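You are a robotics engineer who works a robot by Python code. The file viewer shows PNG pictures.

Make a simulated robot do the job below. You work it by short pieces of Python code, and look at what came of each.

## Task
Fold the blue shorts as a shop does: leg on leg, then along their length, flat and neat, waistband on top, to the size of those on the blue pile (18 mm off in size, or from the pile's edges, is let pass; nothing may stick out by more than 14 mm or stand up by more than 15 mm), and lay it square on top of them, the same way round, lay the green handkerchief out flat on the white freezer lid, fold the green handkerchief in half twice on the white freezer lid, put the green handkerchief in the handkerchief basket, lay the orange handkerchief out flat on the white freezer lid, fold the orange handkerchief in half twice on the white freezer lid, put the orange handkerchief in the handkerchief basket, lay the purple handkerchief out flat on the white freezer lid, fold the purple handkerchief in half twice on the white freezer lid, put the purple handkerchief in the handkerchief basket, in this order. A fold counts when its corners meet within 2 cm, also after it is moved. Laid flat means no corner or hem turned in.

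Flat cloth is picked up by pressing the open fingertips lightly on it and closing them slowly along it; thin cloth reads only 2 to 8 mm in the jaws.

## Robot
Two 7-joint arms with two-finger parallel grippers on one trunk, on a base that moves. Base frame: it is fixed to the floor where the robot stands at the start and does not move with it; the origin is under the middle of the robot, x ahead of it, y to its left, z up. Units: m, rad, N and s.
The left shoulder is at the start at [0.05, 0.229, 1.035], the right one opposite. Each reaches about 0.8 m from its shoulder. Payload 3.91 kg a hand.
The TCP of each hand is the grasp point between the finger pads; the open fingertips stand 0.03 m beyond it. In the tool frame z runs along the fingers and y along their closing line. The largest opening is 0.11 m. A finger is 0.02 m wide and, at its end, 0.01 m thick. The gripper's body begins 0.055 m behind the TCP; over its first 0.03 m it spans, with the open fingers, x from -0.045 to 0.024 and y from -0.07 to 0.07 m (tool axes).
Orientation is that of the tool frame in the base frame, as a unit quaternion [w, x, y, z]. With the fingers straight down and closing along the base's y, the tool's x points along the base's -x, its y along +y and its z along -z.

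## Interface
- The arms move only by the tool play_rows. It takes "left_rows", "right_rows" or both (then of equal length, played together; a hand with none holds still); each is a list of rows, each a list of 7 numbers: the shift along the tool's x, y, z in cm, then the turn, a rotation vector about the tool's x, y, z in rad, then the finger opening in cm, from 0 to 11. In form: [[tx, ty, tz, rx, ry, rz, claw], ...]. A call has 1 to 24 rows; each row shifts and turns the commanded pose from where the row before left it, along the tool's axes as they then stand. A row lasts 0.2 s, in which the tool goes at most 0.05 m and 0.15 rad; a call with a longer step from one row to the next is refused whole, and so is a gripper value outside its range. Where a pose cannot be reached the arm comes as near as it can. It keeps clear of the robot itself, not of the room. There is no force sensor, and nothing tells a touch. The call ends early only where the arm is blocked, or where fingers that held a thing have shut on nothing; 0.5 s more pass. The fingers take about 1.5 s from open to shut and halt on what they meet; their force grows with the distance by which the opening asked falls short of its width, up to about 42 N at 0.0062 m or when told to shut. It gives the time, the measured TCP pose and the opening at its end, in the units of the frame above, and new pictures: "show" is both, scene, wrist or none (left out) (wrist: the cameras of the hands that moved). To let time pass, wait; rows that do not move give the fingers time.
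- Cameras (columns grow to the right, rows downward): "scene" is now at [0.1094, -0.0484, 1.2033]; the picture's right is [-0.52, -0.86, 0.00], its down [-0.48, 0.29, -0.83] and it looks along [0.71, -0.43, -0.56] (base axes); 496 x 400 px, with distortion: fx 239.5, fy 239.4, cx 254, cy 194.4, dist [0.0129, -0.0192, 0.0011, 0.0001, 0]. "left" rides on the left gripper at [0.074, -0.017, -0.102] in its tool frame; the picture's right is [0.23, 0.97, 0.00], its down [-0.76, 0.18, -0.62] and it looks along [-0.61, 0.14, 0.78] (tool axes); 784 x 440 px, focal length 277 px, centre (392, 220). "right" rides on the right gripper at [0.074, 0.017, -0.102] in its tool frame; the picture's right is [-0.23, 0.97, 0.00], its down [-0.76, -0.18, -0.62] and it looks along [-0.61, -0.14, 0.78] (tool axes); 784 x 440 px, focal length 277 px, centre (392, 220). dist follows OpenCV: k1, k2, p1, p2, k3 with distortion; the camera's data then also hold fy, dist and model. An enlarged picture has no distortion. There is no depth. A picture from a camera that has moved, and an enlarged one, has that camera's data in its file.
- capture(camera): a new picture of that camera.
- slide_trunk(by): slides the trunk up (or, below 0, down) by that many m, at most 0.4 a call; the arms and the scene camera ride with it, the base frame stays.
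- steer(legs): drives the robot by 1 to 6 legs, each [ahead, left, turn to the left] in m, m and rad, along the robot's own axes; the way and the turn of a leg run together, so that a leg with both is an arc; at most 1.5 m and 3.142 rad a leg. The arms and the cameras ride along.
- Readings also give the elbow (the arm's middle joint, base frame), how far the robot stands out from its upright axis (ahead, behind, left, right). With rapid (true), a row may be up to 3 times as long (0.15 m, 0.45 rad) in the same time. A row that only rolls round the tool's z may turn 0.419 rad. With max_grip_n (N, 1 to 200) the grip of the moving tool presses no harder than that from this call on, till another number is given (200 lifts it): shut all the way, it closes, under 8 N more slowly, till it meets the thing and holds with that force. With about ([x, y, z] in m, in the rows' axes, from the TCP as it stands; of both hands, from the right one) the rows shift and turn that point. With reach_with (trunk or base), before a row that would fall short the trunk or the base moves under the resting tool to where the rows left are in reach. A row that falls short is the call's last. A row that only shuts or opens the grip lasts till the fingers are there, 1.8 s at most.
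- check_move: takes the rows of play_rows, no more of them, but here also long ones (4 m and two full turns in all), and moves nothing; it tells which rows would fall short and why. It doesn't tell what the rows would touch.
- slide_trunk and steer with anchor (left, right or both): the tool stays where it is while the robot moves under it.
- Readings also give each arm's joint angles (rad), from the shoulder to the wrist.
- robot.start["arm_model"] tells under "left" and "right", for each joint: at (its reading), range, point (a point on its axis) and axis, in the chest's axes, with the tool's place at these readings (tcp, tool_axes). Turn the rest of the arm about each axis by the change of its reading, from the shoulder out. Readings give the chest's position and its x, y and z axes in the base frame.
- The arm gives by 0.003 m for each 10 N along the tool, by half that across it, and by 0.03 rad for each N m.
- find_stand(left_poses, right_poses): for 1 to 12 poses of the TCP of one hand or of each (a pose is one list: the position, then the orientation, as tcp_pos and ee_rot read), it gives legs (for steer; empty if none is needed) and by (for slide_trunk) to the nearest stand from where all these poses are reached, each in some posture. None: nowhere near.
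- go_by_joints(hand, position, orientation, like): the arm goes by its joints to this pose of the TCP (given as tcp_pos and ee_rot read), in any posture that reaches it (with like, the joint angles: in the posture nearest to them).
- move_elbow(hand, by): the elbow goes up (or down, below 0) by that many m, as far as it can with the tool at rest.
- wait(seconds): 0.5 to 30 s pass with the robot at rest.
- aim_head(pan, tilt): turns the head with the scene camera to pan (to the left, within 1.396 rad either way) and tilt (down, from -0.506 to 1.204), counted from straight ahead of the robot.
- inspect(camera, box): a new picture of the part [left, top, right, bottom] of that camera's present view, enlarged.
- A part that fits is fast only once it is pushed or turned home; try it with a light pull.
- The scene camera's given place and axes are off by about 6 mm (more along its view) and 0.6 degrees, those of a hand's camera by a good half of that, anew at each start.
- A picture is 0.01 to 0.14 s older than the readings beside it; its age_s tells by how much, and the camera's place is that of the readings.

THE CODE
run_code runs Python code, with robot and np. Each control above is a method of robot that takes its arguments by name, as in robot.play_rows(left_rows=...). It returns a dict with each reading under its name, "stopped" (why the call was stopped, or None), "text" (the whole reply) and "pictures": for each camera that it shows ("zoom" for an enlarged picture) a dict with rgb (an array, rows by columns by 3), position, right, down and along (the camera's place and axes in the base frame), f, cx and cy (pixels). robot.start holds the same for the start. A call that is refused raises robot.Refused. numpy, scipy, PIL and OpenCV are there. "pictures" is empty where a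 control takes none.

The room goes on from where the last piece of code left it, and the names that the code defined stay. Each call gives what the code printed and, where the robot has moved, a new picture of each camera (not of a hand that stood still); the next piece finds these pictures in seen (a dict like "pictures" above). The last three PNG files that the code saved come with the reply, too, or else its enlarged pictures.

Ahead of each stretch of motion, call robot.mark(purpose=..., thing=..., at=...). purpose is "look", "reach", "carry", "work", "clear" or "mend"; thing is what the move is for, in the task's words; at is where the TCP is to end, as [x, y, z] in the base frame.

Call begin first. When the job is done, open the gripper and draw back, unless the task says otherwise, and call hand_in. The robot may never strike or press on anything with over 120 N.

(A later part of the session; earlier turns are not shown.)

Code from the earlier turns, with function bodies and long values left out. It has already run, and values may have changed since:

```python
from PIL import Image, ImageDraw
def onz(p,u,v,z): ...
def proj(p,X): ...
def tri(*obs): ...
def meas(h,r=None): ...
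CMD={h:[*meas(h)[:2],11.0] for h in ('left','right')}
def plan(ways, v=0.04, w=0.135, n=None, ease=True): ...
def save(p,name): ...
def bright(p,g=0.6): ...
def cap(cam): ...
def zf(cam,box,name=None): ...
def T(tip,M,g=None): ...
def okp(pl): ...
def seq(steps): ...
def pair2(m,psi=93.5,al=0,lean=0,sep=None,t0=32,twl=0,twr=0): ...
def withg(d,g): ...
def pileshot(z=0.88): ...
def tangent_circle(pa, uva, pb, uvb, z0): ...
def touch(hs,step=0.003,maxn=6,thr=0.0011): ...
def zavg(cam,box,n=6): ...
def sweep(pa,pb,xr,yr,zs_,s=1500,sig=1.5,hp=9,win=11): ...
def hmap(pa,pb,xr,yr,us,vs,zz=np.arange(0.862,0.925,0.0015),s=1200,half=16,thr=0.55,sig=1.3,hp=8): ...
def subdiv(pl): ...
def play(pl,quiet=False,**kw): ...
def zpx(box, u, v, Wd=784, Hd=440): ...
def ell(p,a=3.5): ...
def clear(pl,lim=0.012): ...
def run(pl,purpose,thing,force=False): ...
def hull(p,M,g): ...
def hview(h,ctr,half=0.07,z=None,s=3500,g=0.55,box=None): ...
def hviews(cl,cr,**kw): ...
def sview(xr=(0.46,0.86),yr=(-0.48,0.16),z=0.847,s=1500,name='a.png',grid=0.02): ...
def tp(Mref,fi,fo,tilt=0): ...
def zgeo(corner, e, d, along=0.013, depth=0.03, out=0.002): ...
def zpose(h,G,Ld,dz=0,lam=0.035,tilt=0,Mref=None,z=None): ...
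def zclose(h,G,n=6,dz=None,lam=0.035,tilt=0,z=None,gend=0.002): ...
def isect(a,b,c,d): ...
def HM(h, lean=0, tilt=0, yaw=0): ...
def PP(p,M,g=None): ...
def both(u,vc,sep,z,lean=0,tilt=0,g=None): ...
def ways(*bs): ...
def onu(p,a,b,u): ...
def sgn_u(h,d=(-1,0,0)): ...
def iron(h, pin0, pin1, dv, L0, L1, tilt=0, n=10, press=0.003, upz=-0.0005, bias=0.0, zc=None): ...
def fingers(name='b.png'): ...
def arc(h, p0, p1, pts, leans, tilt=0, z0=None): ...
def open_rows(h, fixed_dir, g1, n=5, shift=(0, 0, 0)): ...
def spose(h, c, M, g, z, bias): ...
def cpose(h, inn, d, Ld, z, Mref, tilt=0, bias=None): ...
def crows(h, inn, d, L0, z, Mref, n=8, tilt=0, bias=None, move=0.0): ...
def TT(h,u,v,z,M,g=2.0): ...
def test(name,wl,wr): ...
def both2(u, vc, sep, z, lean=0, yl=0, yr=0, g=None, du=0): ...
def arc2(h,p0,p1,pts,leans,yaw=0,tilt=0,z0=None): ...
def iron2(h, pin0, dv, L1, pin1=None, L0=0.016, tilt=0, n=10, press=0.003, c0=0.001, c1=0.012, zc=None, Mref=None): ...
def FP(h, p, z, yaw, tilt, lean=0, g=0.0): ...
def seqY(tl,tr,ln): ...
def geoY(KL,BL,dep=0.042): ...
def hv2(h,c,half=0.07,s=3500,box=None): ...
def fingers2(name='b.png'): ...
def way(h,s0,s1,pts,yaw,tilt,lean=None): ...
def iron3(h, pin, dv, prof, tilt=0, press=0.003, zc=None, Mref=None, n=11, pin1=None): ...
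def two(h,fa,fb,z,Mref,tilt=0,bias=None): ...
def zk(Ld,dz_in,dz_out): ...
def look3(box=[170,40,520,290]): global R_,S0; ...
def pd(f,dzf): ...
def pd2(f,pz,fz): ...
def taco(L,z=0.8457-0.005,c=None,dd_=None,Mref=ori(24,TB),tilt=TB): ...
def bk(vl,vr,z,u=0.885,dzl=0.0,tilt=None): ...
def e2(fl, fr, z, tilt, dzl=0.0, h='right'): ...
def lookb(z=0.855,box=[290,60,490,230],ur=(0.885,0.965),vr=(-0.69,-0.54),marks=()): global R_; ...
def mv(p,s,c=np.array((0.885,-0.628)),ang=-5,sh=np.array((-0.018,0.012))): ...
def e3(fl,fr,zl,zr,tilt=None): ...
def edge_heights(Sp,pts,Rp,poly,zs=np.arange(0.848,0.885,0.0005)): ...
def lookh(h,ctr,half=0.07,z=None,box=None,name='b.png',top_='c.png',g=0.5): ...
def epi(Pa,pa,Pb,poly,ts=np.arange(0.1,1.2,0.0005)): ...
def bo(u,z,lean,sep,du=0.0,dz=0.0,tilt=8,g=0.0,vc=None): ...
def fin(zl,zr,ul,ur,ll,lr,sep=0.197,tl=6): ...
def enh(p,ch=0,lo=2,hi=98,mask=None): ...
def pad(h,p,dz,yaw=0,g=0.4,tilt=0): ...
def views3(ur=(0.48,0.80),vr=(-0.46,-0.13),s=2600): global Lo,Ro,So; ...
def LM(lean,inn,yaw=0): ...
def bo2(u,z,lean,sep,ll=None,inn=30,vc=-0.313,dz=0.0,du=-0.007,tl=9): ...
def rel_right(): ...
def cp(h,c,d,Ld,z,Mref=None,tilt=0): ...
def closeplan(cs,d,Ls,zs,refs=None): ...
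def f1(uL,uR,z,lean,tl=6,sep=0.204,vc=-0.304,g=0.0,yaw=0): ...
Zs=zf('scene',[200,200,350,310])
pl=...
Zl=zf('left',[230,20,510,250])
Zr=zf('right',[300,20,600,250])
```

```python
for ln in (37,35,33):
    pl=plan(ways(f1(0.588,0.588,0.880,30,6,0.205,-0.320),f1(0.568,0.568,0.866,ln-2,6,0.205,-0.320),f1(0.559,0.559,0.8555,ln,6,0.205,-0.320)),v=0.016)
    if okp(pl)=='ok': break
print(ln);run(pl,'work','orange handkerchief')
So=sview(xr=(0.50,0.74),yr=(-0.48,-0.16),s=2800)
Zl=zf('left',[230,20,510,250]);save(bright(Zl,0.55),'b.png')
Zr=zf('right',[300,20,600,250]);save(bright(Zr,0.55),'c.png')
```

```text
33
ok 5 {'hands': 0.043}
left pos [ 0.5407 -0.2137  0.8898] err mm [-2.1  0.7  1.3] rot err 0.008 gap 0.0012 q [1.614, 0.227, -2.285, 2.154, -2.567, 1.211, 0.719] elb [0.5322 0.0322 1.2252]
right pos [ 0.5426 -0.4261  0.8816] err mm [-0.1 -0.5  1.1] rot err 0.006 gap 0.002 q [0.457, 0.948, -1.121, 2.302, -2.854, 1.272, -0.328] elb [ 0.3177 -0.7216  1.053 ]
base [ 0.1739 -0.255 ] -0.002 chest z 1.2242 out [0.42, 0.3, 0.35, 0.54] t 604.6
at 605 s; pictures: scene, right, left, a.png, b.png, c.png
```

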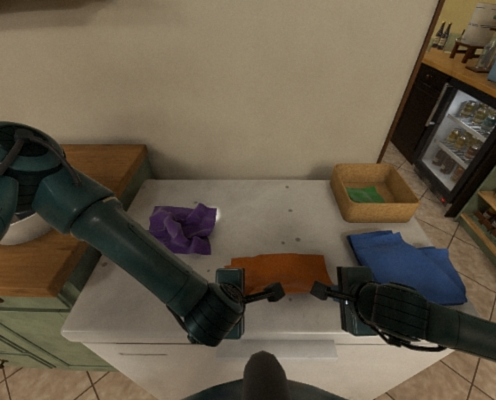

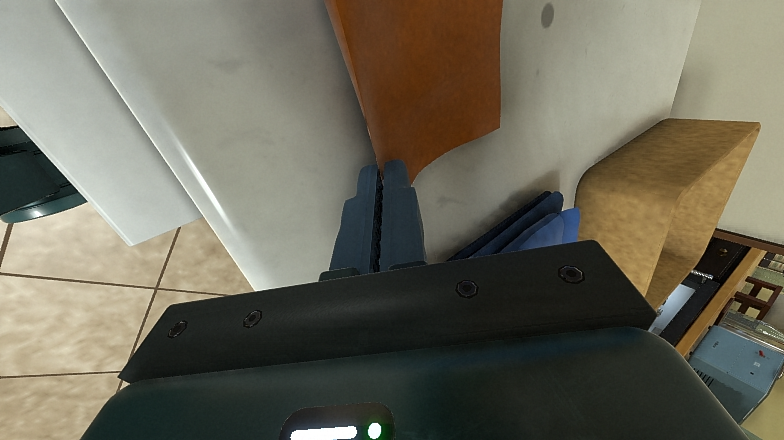

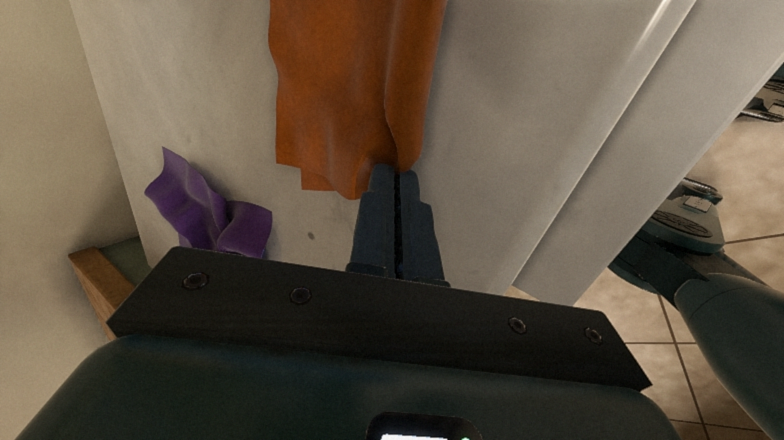

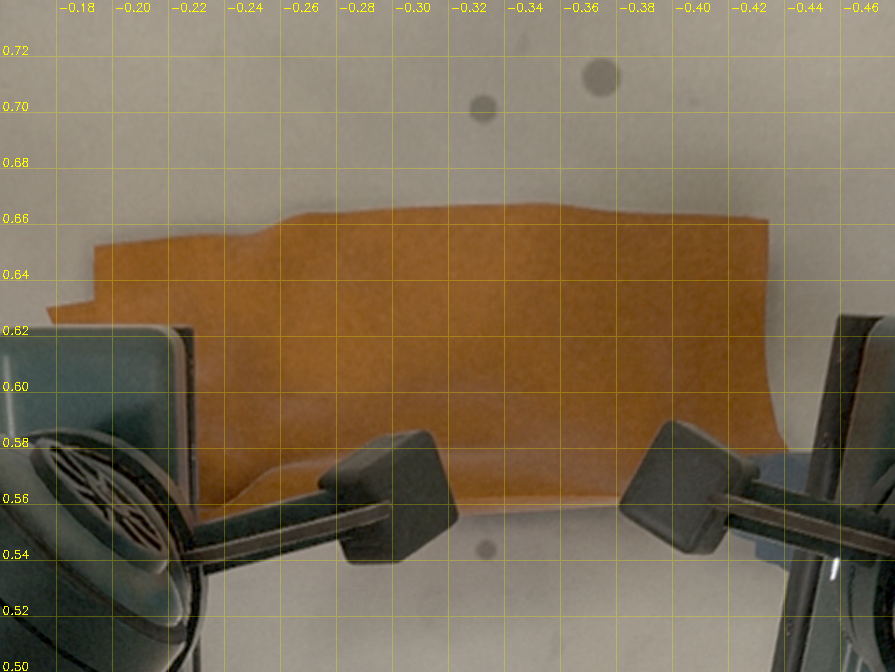

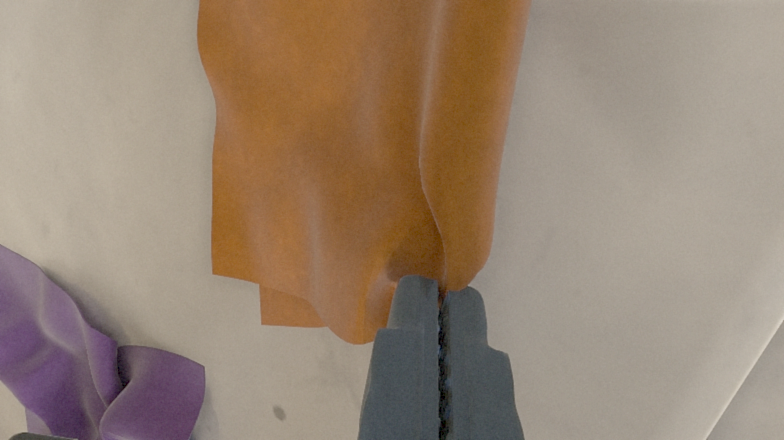

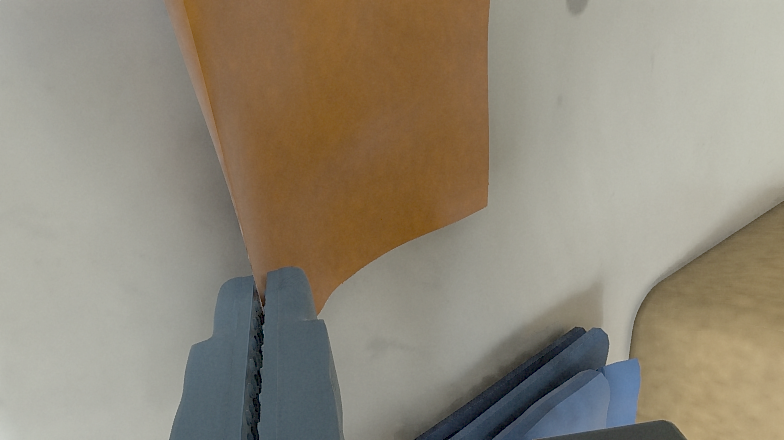

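```python
def rel(h,du=-1,tl=6,ln0=33,ln1=24):
    p,M,g=CMD[h];t=p+0.03*M[:,2];A=lambda x,z:t+np.array([x,0,z])
    return [PP(A(0.002,-0.0005),HM(h,ln0,tl),0.9),PP(A(-0.005,0.001),HM(h,ln0-2,tl),1.2),PP(A(-0.014,0.003),HM(h,ln0-4,tl),1.2),PP(A(-0.023,0.008),HM(h,ln0-7,tl),1.2),PP(A(-0.028,0.022),HM(h,ln1,tl),1.2)]
st=[({h:rel(h) for h in ('left','right')},dict(raw=True)),({'left':[PP((0.545,-0.18,0.915),HM('left',12,16),1.2),PP((0.575,-0.15,0.925),HM('left',0,30),1.0)],'right':[PP((0.545,-0.42,0.91),HM('right',12,6),1.2),PP((0.57,-0.41,0.93),HM('right',2,8),1.0)]},dict(v=0.03))]
pl=seq(st);run(pl,'clear','orange handkerchief')
So=sview(xr=(0.50,0.74),yr=(-0.48,-0.16),s=2800)
Zl=zf('left',[250,0,530,220]);save(bright(Zl,0.55),'b.png')
Zr=zf('right',[260,0,560,230]);save(bright(Zr,0.55),'c.png')
```

```text
ok 10 {'hands': 0.043}
right pos [ 0.5696 -0.415   0.9609] err mm [ 0.6 -0.8  1.2] rot err 0.006 gap 0.009 q [0.827, 0.771, -0.935, 2.061, -1.967, 1.716, -0.513] elb [ 0.4036 -0.6853  1.0738]
left pos [ 0.574  -0.134   0.9524] err mm [-1.   1.   1.4] rot err 0.007 gap 0.0093 q [1.714, 0.852, -2.107, 1.998, -1.335, 0.691, -0.635] elb [0.4431 0.1993 1.2441]
base [ 0.1739 -0.255 ] -0.002 chest z 1.223 out [0.46, 0.3, 0.52, 0.5] t 607.3
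at 607 s; pictures: scene, right, left, a.png, b.png, c.png
```

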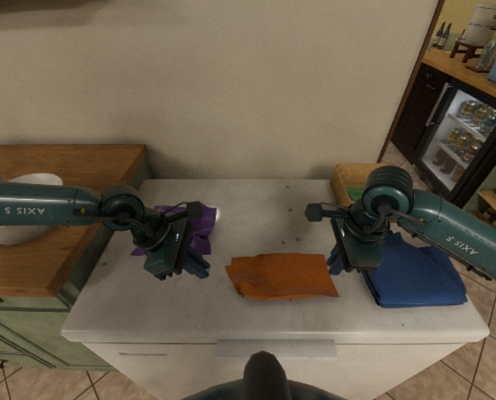

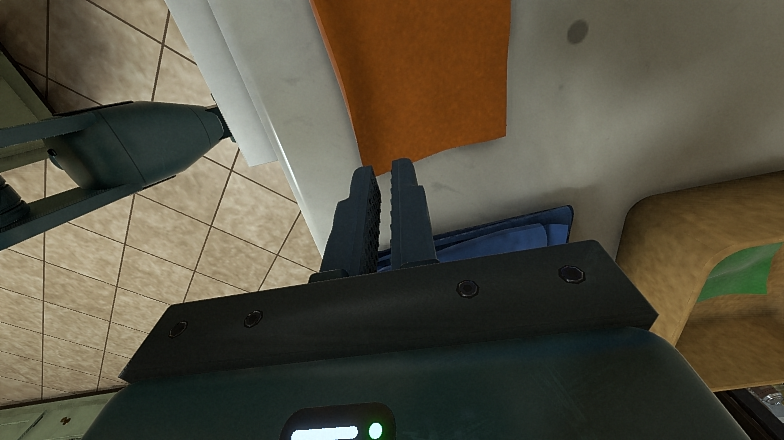

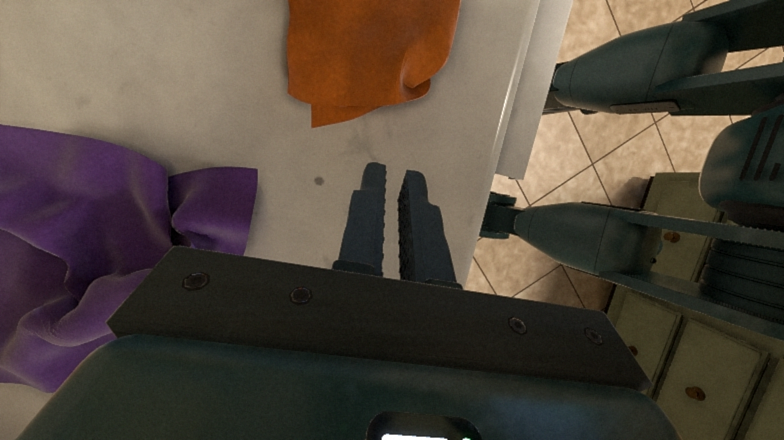

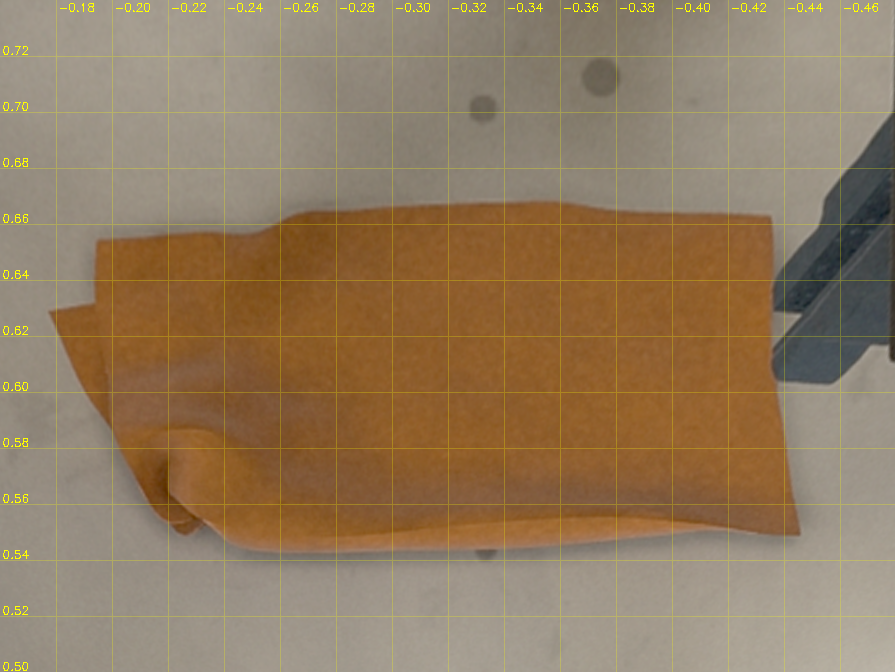

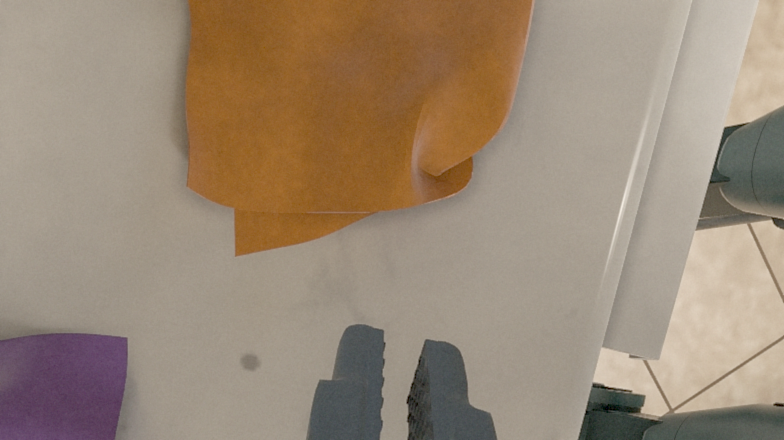

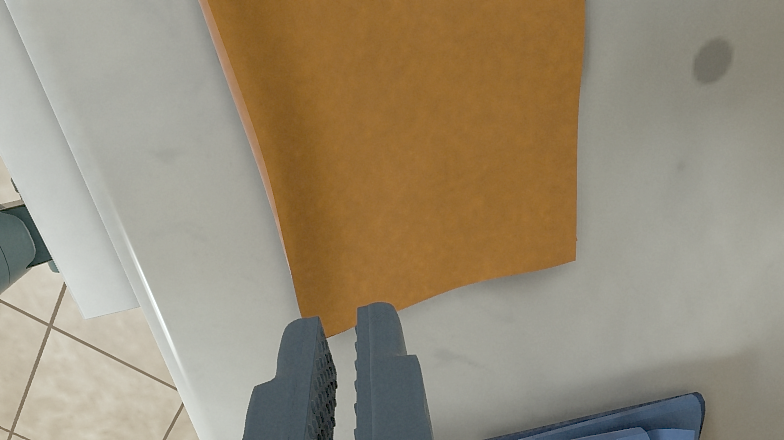

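```python
Zs=zf('scene',[218,252,278,306]);save(bright(Zs,0.6),'a.png')
Zl=zf('left',[345,40,475,130]);save(bright(Zl,0.55),'b.png')
Image.fromarray(enh(Zl)).save('c.png')
```

```text
at 607 s; pictures: a.png, b.png, c.png
```

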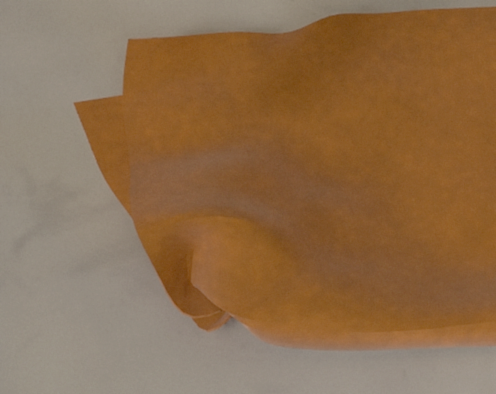

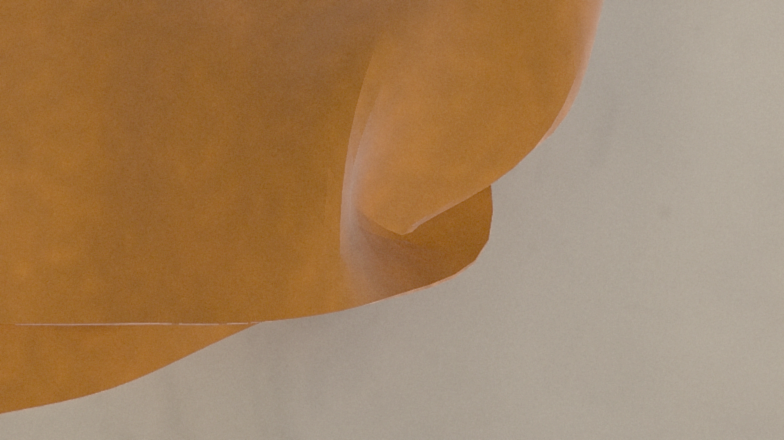

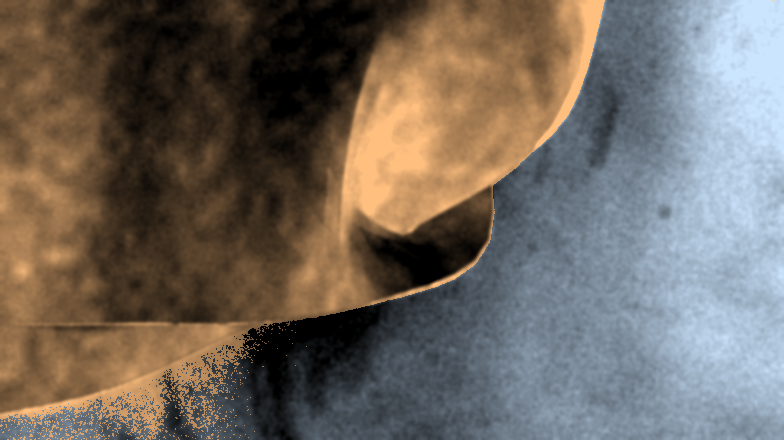

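```python
def shiftcam(P,d):
    Q=dict(P);Q['position']=P['position']+np.array(d);return Q
Pl=cap('left')
# calibrate scene->left offset with the flat bottom corner
a=onz(Pl,312,127,0.854);b=onz(Zs,75,102,0.847);print(a,b,a-b)
Zs_=shiftcam(Zs,a-b)
rimS=[(124,95),(128,160),(133,220),(155,265),(175,303),(185,315),(205,317),(228,311)]
for q in [(20,324),(140,324),(260,322),(370,303),(440,284),(476,261),(490,240),(492,210),(492,187)]: print(q,epi(Zl,q,Zs_,rimS))
print('knob',tri((Zl,405,235),(Zs_,191,285)))
knS=[(191,285),(215,305),(245,327),(270,342),(300,347),(400,346)]
for q in [(450,210),(500,178),(550,135),(580,80),(597,20)]: print('fold',q,epi(Zl,q,Zs_,knS))
print('low tip',onz(Zs_,210,330,0.854),onz(Zs_,228,322,0.854),onz(Zs_,195,322,0.854))
print(Zl['position'])
```

```text
[ 0.632 -0.177  0.854] [ 0.6288 -0.178   0.847 ] [0.0032 0.001  0.007 ]
(20, 324) (array([ 0.6188, -0.1955,  0.8525]), np.float64(0.1))
(140, 324) (array([ 0.6051, -0.2211,  0.7548]), np.float64(0.1))
(260, 322) (array([ 0.5807, -0.2154,  0.8052]), np.float64(0.1))
(370, 303) (array([ 0.5651, -0.2129,  0.8445]), np.float64(3.6))
(440, 284) (array([ 0.5596, -0.2084,  0.8785]), np.float64(4.9))
(476, 261) (array([ 0.5565, -0.2104,  0.8855]), np.float64(0.0))
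(490, 240) (array([ 0.5514, -0.2202,  0.865 ]), np.float64(0.1))
(492, 210) (array([ 0.5624, -0.2045,  0.922 ]), np.float64(0.2))
(492, 187) (array([ 0.5641, -0.2043,  0.9286]), np.float64(0.1))
knob (array([ 0.5635, -0.2196,  0.8599]), [0.0001, 0.0001])
fold (450, 210) (array([ 0.5584, -0.2225,  0.8662]), np.float64(0.1))
fold (500, 178) (array([ 0.5527, -0.2272,  0.8699]), np.float64(0.0))
fold (550, 135) (array([ 0.5469, -0.2341,  0.871 ]), np.float64(0.1))
fold (580, 80) (array([ 0.5429, -0.2451,  0.865 ]), np.float64(0.2))
fold (597, 20) (array([ 0.542 , -0.2542,  0.8638]), np.float64(0.2))
low tip [ 0.5521 -0.2257  0.854 ] [ 0.5546 -0.2313  0.854 ] [ 0.5546 -0.221   0.854 ]
[ 0.5909 -0.1502  1.0773]
at 607 s; pictures: none, as the robot has not moved
```

```python
pl=plan({'left':[PP((0.555,-0.135,0.885),HM('left',0,62),2.0)],'right':[pad('right',(0.595,-0.285),0.03,0,0.4)]},v=0.035)
run(pl,'mend','orange handkerchief')
Zl=zf('left',[300,30,500,180]);save(bright(Zl,0.55),'b.png')
Zr=zf('right',[200,0,520,200]);save(bright(Zr,0.55),'c.png')
```

```text
ok 5 {'hands': 0.113}
left pos [ 0.5535 -0.1073  0.901 ] err mm [-1.5  1.2  1.9] rot err 0.003 gap 0.0203 q [1.031, 1.082, -1.674, 1.799, -0.595, 0.642, -1.747] elb [0.3657 0.2421 1.139 ]
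right pos [ 0.5951 -0.2861  0.9067] err mm [ 0.1 -1.1  0.7] rot err 0.006 gap 0.0041 q [0.913, 0.295, -1.168, 1.679, -2.189, 1.782, -0.394] elb [ 0.4678 -0.5538  1.0449]
base [ 0.1739 -0.255 ] -0.002 chest z 1.224 out [0.48, 0.3, 0.56, 0.37] t 608.8
at 609 s; pictures: scene, right, left, b.png, c.png
```

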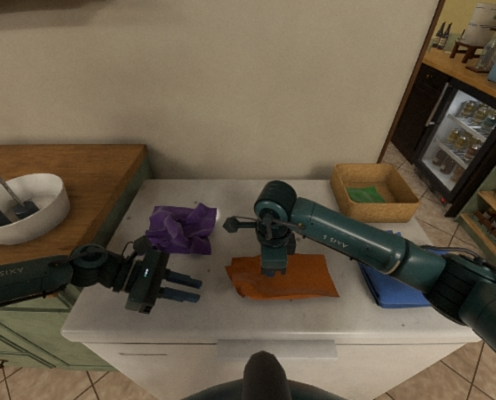

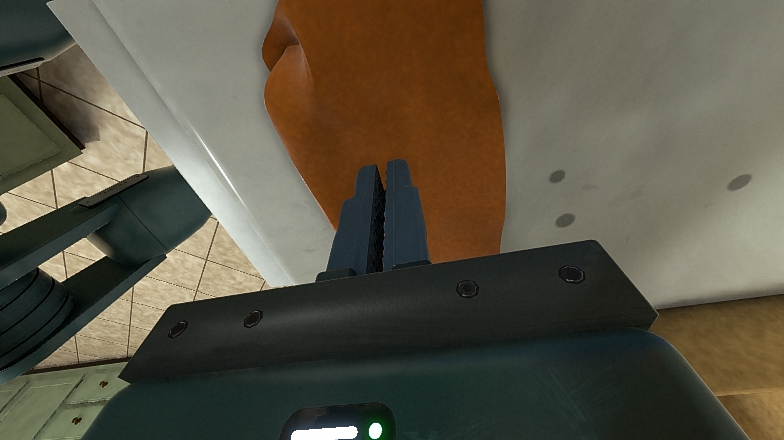

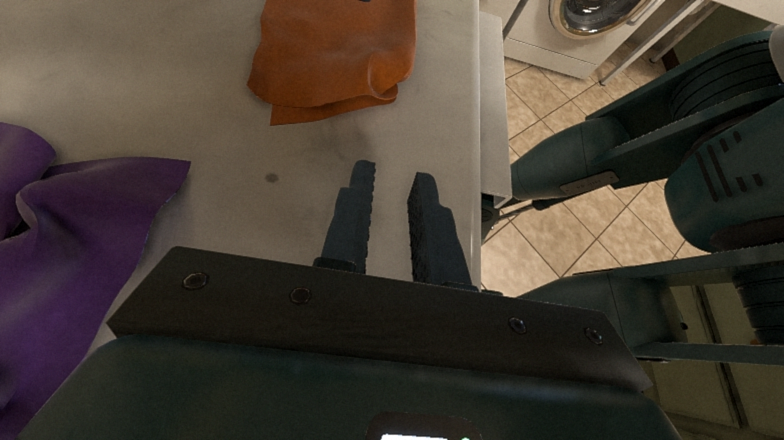

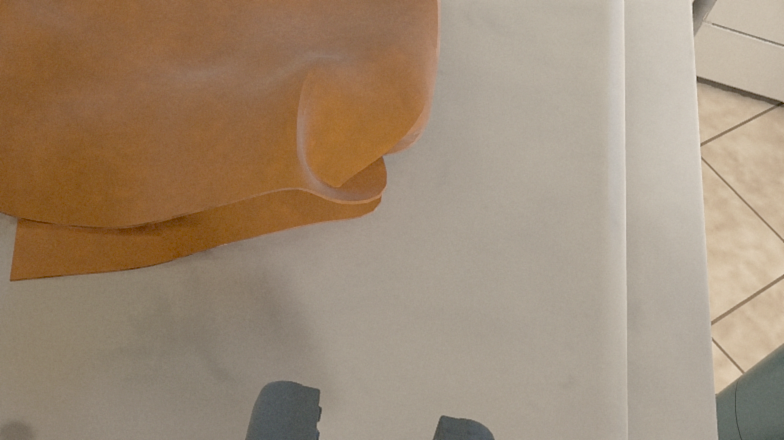

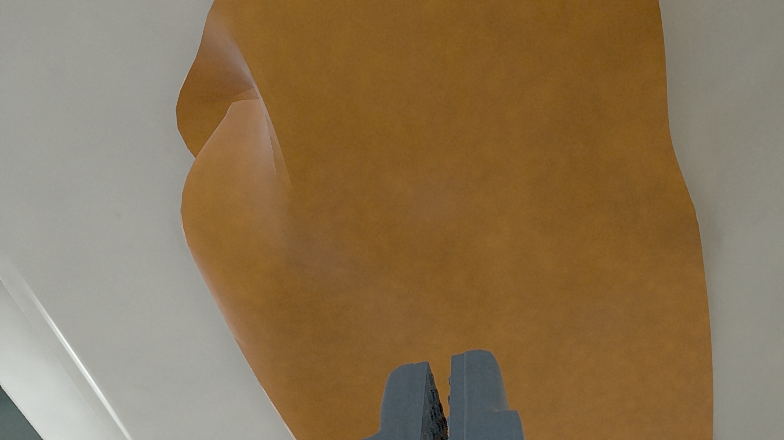

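```python
Zl=zf('left',[235,40,425,150]);save(bright(Zl,0.55),'b.png')
Zl2=zf('left',[350,60,430,115]);save(bright(Zl2,0.5),'c.png')
Zs=zf('scene',[222,270,262,304]);save(bright(Zs,0.55),'a.png')
```

```text
at 609 s; pictures: b.png, c.png, a.png
```

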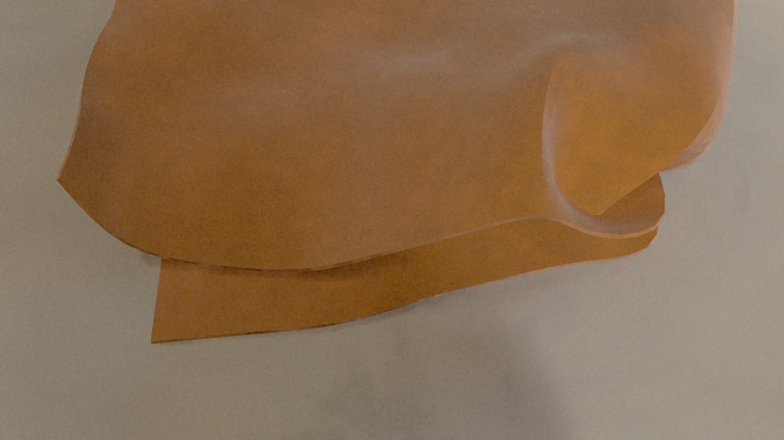

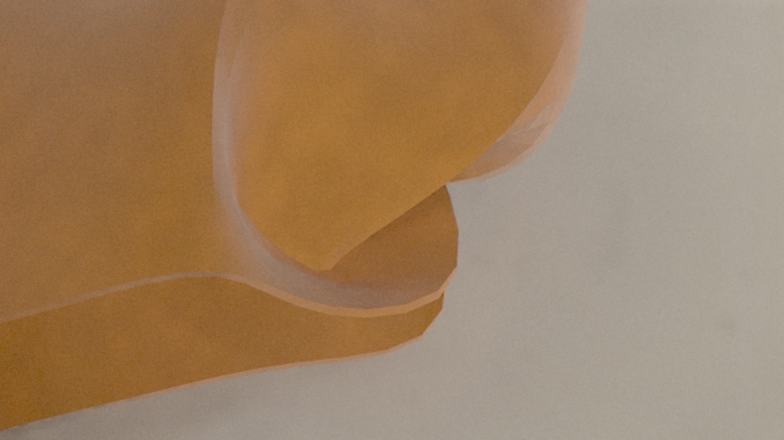

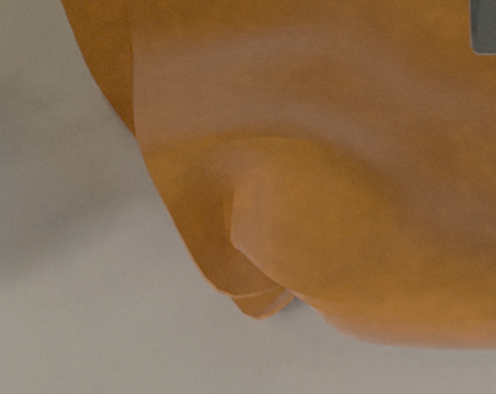

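```python
rim2=[(128,39),(124,95),(128,160),(133,220),(155,265),(175,303),(185,315),(205,317),(228,311)]
te=[epi(Zl,q,Zs_,rim2)[0] for q in [(58,180),(100,222),(160,258),(240,270),(320,268),(420,245),(500,222),(550,217),(600,234),(640,233),(662,215),(660,175)]]
te=np.array(te);print(te,np.linalg.norm(np.diff(te,axis=0),axis=1).sum())
be=np.array([onz(Zl,*q,0.8545) for q in [(151,343),(250,333),(340,322),(440,293),(530,270),(600,260),(645,250),(657,230)]]);print(be,np.linalg.norm(np.diff(be,axis=0),axis=1).sum())
print('knob',tri((Zl2,325,270),(Zs_,191,285)),tri((Zl2,325,270),(Zr,232,103)))
```

```text
[[ 0.6515 -0.1953  0.8683]
 [ 0.6463 -0.1946  0.8619]
 [ 0.6373 -0.194   0.8574]
 [ 0.6243 -0.1952  0.8576]
 [ 0.6109 -0.1969  0.8607]
 [ 0.5942 -0.199   0.869 ]
 [ 0.5816 -0.2011  0.876 ]
 [ 0.5737 -0.203   0.8777]
 [ 0.5648 -0.2087  0.8714]
 [ 0.5565 -0.2284  0.8556]
 [ 0.5548 -0.2138  0.8741]
 [ 0.5573 -0.2102  0.885 ]] 0.16116835794133058
[[ 0.6351 -0.1784  0.8545]
 [ 0.6205 -0.185   0.8545]
 [ 0.6066 -0.1916  0.8545]
 [ 0.591  -0.2032  0.8545]
 [ 0.576  -0.2136  0.8545]
 [ 0.5633 -0.2202  0.8545]
 [ 0.555  -0.2256  0.8545]
 [ 0.5532 -0.2315  0.8545]] 0.09950839739637474
knob (array([ 0.5638, -0.2205,  0.8632]), [0.0019, 0.0019]) (array([ 0.5666, -0.2183,  0.8659]), [0.0012, 0.0012])
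at 609 s; pictures: none, as the robot has not moved
```

```python
def lf(uf,v,z,tilt,g=4.0,yaw=0):  # far finger's lowest edge at (uf,v,z)
    M=HM('left',0,tilt,yaw);d=np.array([np.cos(np.radians(yaw)),np.sin(np.radians(yaw)),0])
    return T(np.array([uf,v,z])-d*(g/200+0.005),M,g)
pin=(0.628,-0.243)
pl=seq([({'right':[pad('right',pin,0.014,-5),pad('right',pin,0.004,-5)],'left':[lf(0.584,-0.160,0.865,56),lf(0.584,-0.178,0.858,53)]},dict(v=0.025)),
        ({'right':[pad('right',pin,-0.001,-5),pad('right',pin,-0.0025,-5)],'left':[lf(0.584,-0.188,0.8565,52),lf(0.584,-0.195,0.856,52)]},dict(raw=True))])
run(pl,'mend','orange handkerchief')
Zl=zf('left',[280,90,470,210]);save(bright(Zl,0.55),'b.png')
Zr=zf('right',[130,40,420,220]);save(bright(Zr,0.55),'c.png')
Zs=zf('scene',[205,255,275,310]);save(bright(Zs,0.55),'a.png')
```

```text
ok 6 {'hands': -0.005}
NOT RUN
at 609 s; pictures: scene, b.png, c.png, a.png
```

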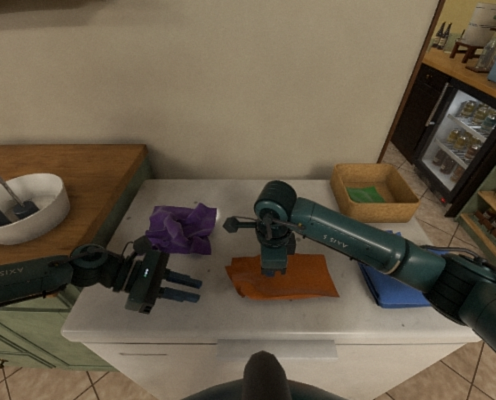

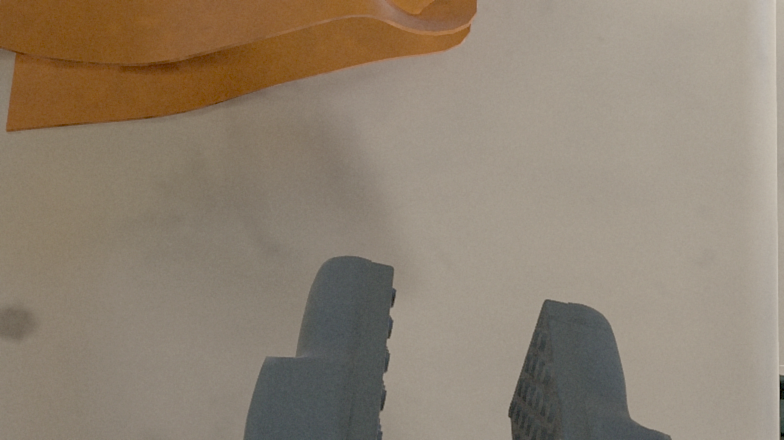

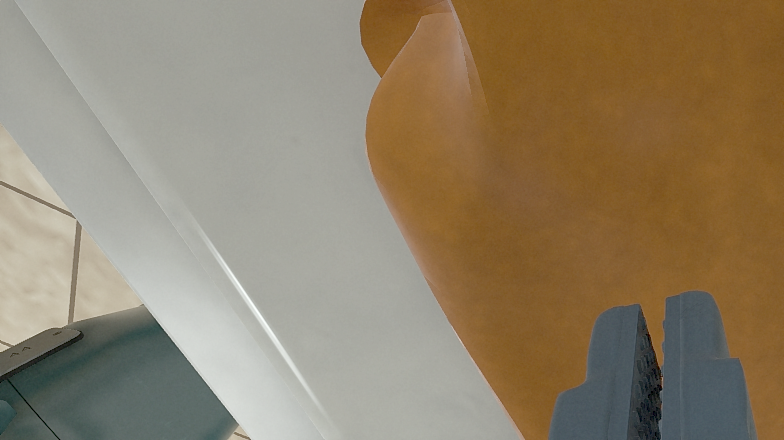

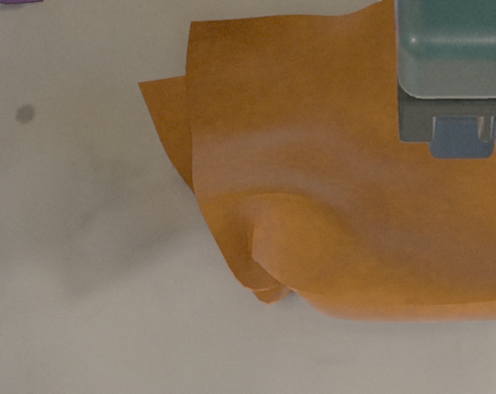

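```python
for pin,yw in (((0.628,-0.243),-25),((0.628,-0.243),-45),((0.63,-0.255),-30),((0.63,-0.265),-20)):
    pl=seq([({'right':[pad('right',pin,0.014,yw),pad('right',pin,0.004,yw)],'left':[lf(0.584,-0.160,0.865,56),lf(0.584,-0.178,0.858,53)]},dict(v=0.025)),
        ({'right':[pad('right',pin,-0.001,yw),pad('right',pin,-0.0025,yw)],'left':[lf(0.584,-0.188,0.8565,52),lf(0.584,-0.195,0.856,52)]},dict(raw=True)),({'left':[lf(0.582,-0.222,0.856,66)]},dict())])
    print(pin,yw,okp(pl),clear(pl))
```

```text
(0.628, -0.243) -25 ok {'hands': 0.02, 'left-lid': 0.01}
(0.628, -0.243) -45 ok {'hands': 0.005, 'left-lid': 0.01}
(0.63, -0.255) -30 ok {'hands': 0.026, 'left-lid': 0.01}
(0.63, -0.265) -20 ok {'hands': 0.024, 'left-lid': 0.01}
at 609 s; pictures: scene
```

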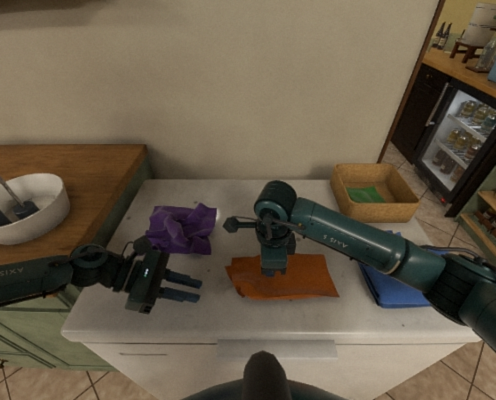

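```python
pin,yw=(0.628,-0.243),-25
pl=seq([({'right':[pad('right',pin,0.014,yw),pad('right',pin,0.004,yw)],'left':[lf(0.584,-0.160,0.865,56),lf(0.584,-0.178,0.858,53)]},dict(v=0.025)),
        ({'right':[pad('right',pin,-0.001,yw),pad('right',pin,-0.0025,yw)],'left':[lf(0.584,-0.187,0.8555,52),lf(0.584,-0.193,0.855,52)]},dict(raw=True))])
run(pl,'mend','orange handkerchief')
Zl=zf('left',[280,90,470,210]);save(bright(Zl,0.55),'b.png')
Zr=zf('right',[130,40,420,220]);save(bright(Zr,0.55),'c.png')
Zs=zf('scene',[205,255,275,310]);save(bright(Zs,0.55),'a.png')
```

```text
ok 7 {'hands': 0.022}
right pos [ 0.6286 -0.2443  0.8752] err mm [ 0.6 -1.3  1.7] rot err 0.007 gap 0.0041 q [0.901, 0.119, -1.155, 1.393, -2.295, 1.709, -0.063] elb [ 0.4719 -0.4993  1.0379]
left pos [ 0.5574 -0.1738  0.882 ] err mm [-1.6  1.1  1.4] rot err 0.004 gap 0.0403 q [1.279, 0.859, -1.962, 1.845, -0.901, 0.393, -1.309] elb [0.432  0.2008 1.1538]
base [ 0.1739 -0.255 ] -0.002 chest z 1.2239 out [0.53, 0.3, 0.52, 0.32] t 610.6
at 611 s; pictures: scene, right, left, b.png, c.png, a.png
```

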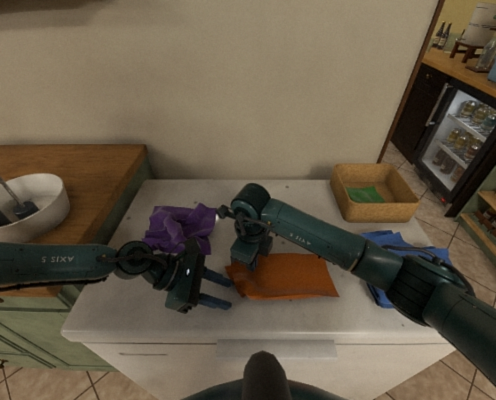

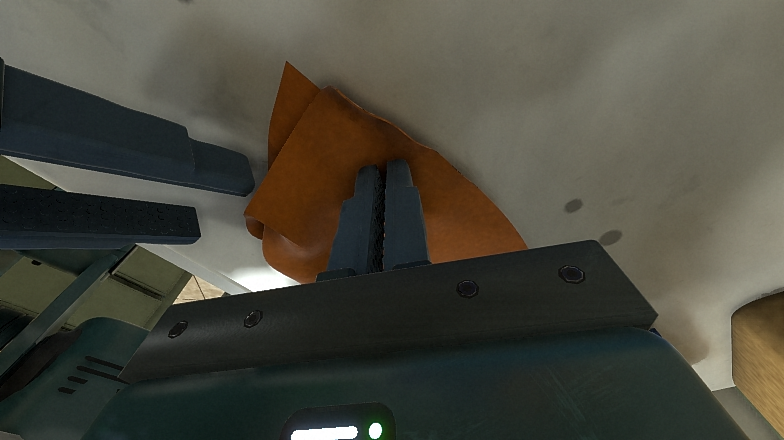

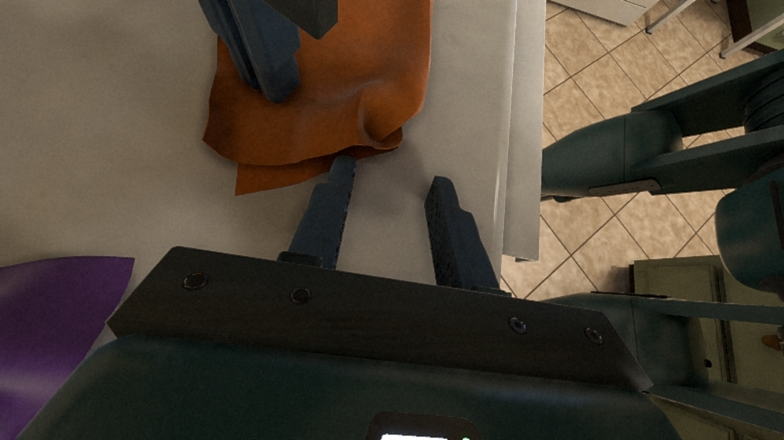

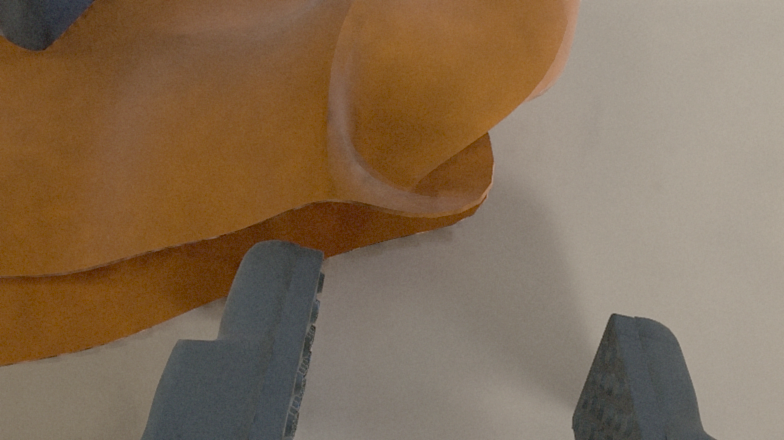

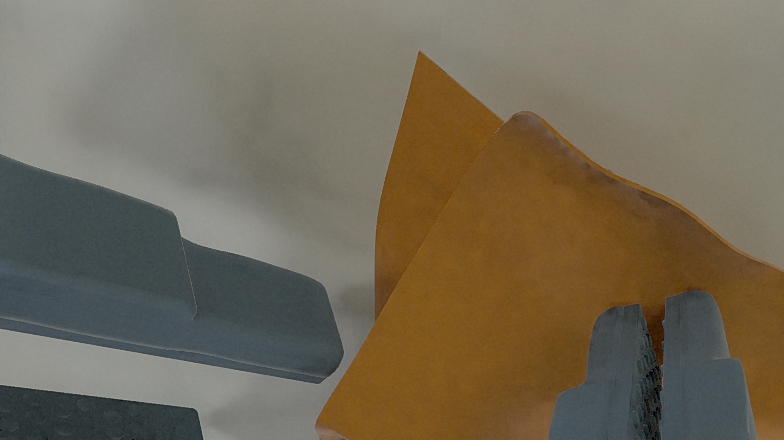

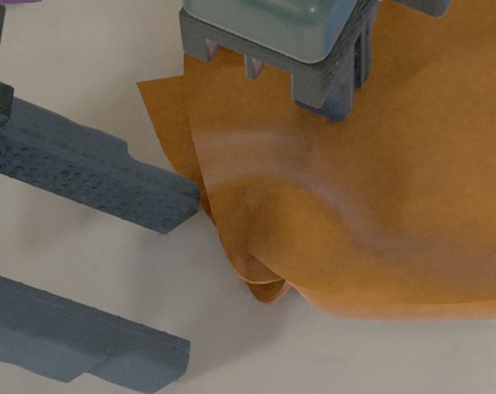

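```python
Zr=zf('right',[215,150,315,260]);save(bright(Zr,0.5),'c.png')
p,M,g=meas('left');ft=p+M@np.array([0.01,-g/2-0.005,0.03]);print('finger upper corner',ft,proj(Zl,[ft]),proj(Zr,[ft]))
```

```text
finger upper corner [ 0.5825 -0.2036  0.8713] [[286.8423 240.9518]] [[335.5041 206.3837]]
at 611 s; pictures: c.png
```

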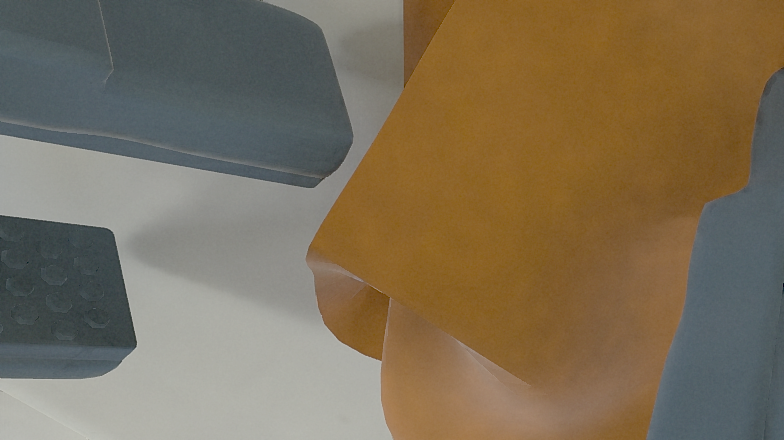

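```python
X,e=tri((Zl,322,252),(Zr,316,187));print('finger inner corner',X,e,'true',p+M@np.array([0.01,-g/2,0.029]))
Zr_=shiftcam(Zr,[0,0,0.009])
X,e=tri((Zl,322,252),(Zr_,316,187));print('shifted',X,e)
for q in [(200,240),(260,222),(300,206),(335,201),(380,208)]: print(q,epi(Zl,q,Zr_,[(453,0),(400,95),(350,178),(307,252),(314,275),(318,315),(345,345),(380,360)]))
```

```text
finger inner corner [ 0.5782 -0.203   0.8672] [0.0019, 0.0019] true [ 0.5775 -0.2028  0.8719]
shifted [ 0.5775 -0.2016  0.8742] [0.0001, 0.0001]
(200, 240) (array([ 0.5937, -0.2005,  0.8726]), np.float64(0.2))
(260, 222) (array([ 0.586 , -0.2025,  0.8776]), np.float64(0.5))
(300, 206) (array([ 0.5811, -0.2039,  0.8818]), np.float64(0.2))
(335, 201) (array([ 0.5768, -0.2051,  0.8828]), np.float64(1.5))
(380, 208) (array([ 0.5709, -0.2077,  0.8786]), np.float64(1.5))
at 611 s; pictures: none, as the robot has not moved
```

```python
pl=plan({'left':[lf(0.581,-0.201,0.8558,54),lf(0.579,-0.215,0.856,64),lf(0.570,-0.222,0.856,66),lf(0.553,-0.221,0.856,66)]},v=0.009,w=0.09)
run(pl,'mend','orange handkerchief')
Zl=zf('left',[280,90,470,210]);save(bright(Zl,0.55),'b.png')
Zr=zf('right',[150,40,420,290]);save(bright(Zr,0.55),'c.png')
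Zs=zf('scene',[205,255,275,315]);save(bright(Zs,0.55),'a.png')
```

```text
ok 6 {'hands': 0.021, 'left-lid': 0.01}
left pos [ 0.5263 -0.1958  0.8775] err mm [-1.7  1.4  1.1] rot err 0.008 gap 0.0403 q [0.899, 0.895, -1.642, 1.834, -0.689, 0.435, -1.684] elb [0.3905 0.2073 1.093 ]
base [ 0.1739 -0.255 ] -0.002 chest z 1.2238 out [0.53, 0.3, 0.52, 0.32] t 612.1
at 612 s; pictures: scene, left, b.png, c.png, a.png
```

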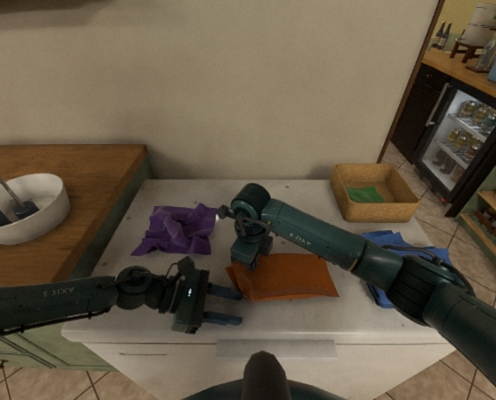

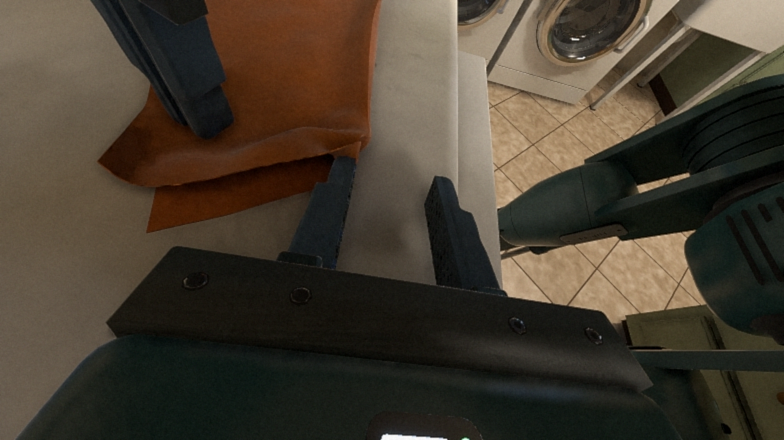

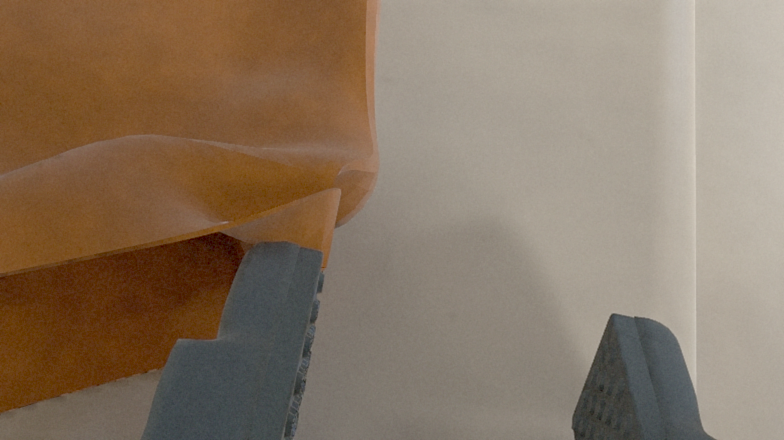

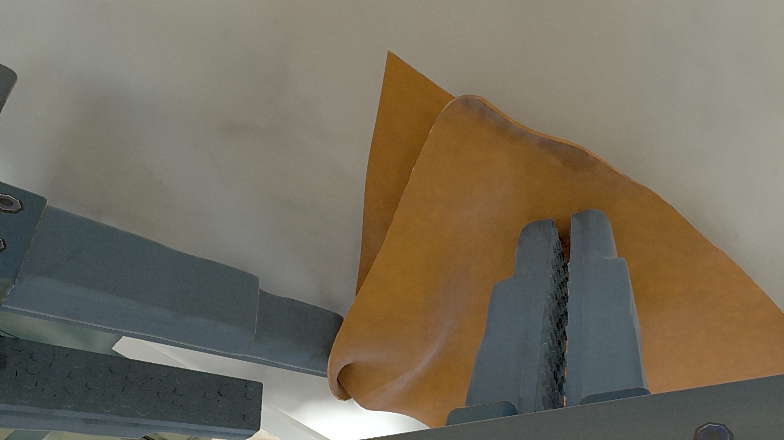

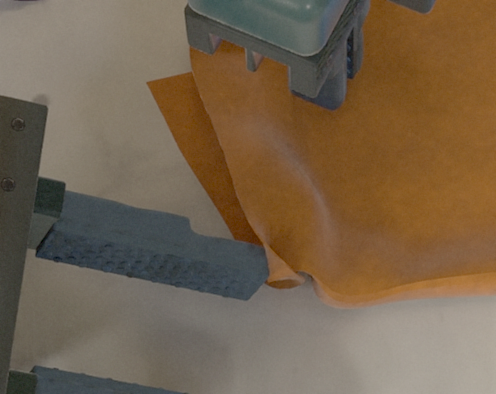

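```python
pl=plan({'left':[lf(0.553,-0.20,0.857,66),lf(0.565,-0.165,0.866,60)]},v=0.02,w=0.09)
run(pl,'mend','orange handkerchief')
Zl=zf('left',[260,60,470,200]);save(bright(Zl,0.55),'b.png')
Zr=zf('right',[180,40,420,290]);save(bright(Zr,0.55),'c.png')
Zs=zf('scene',[215,255,275,309]);save(bright(Zs,0.55),'a.png')
```

```text
ok 3 {'hands': 0.031, 'left-lid': 0.011}
left pos [ 0.5379 -0.1422  0.89  ] err mm [-2.1  1.3  1.2] rot err 0.007 gap 0.0403 q [1.011, 1.025, -1.686, 1.869, -0.771, 0.522, -1.58] elb [0.3765 0.2321 1.127 ]
base [ 0.1739 -0.255 ] -0.002 chest z 1.2238 out [0.53, 0.3, 0.55, 0.32] t 613.3
at 613 s; pictures: scene, left, b.png, c.png, a.png
```

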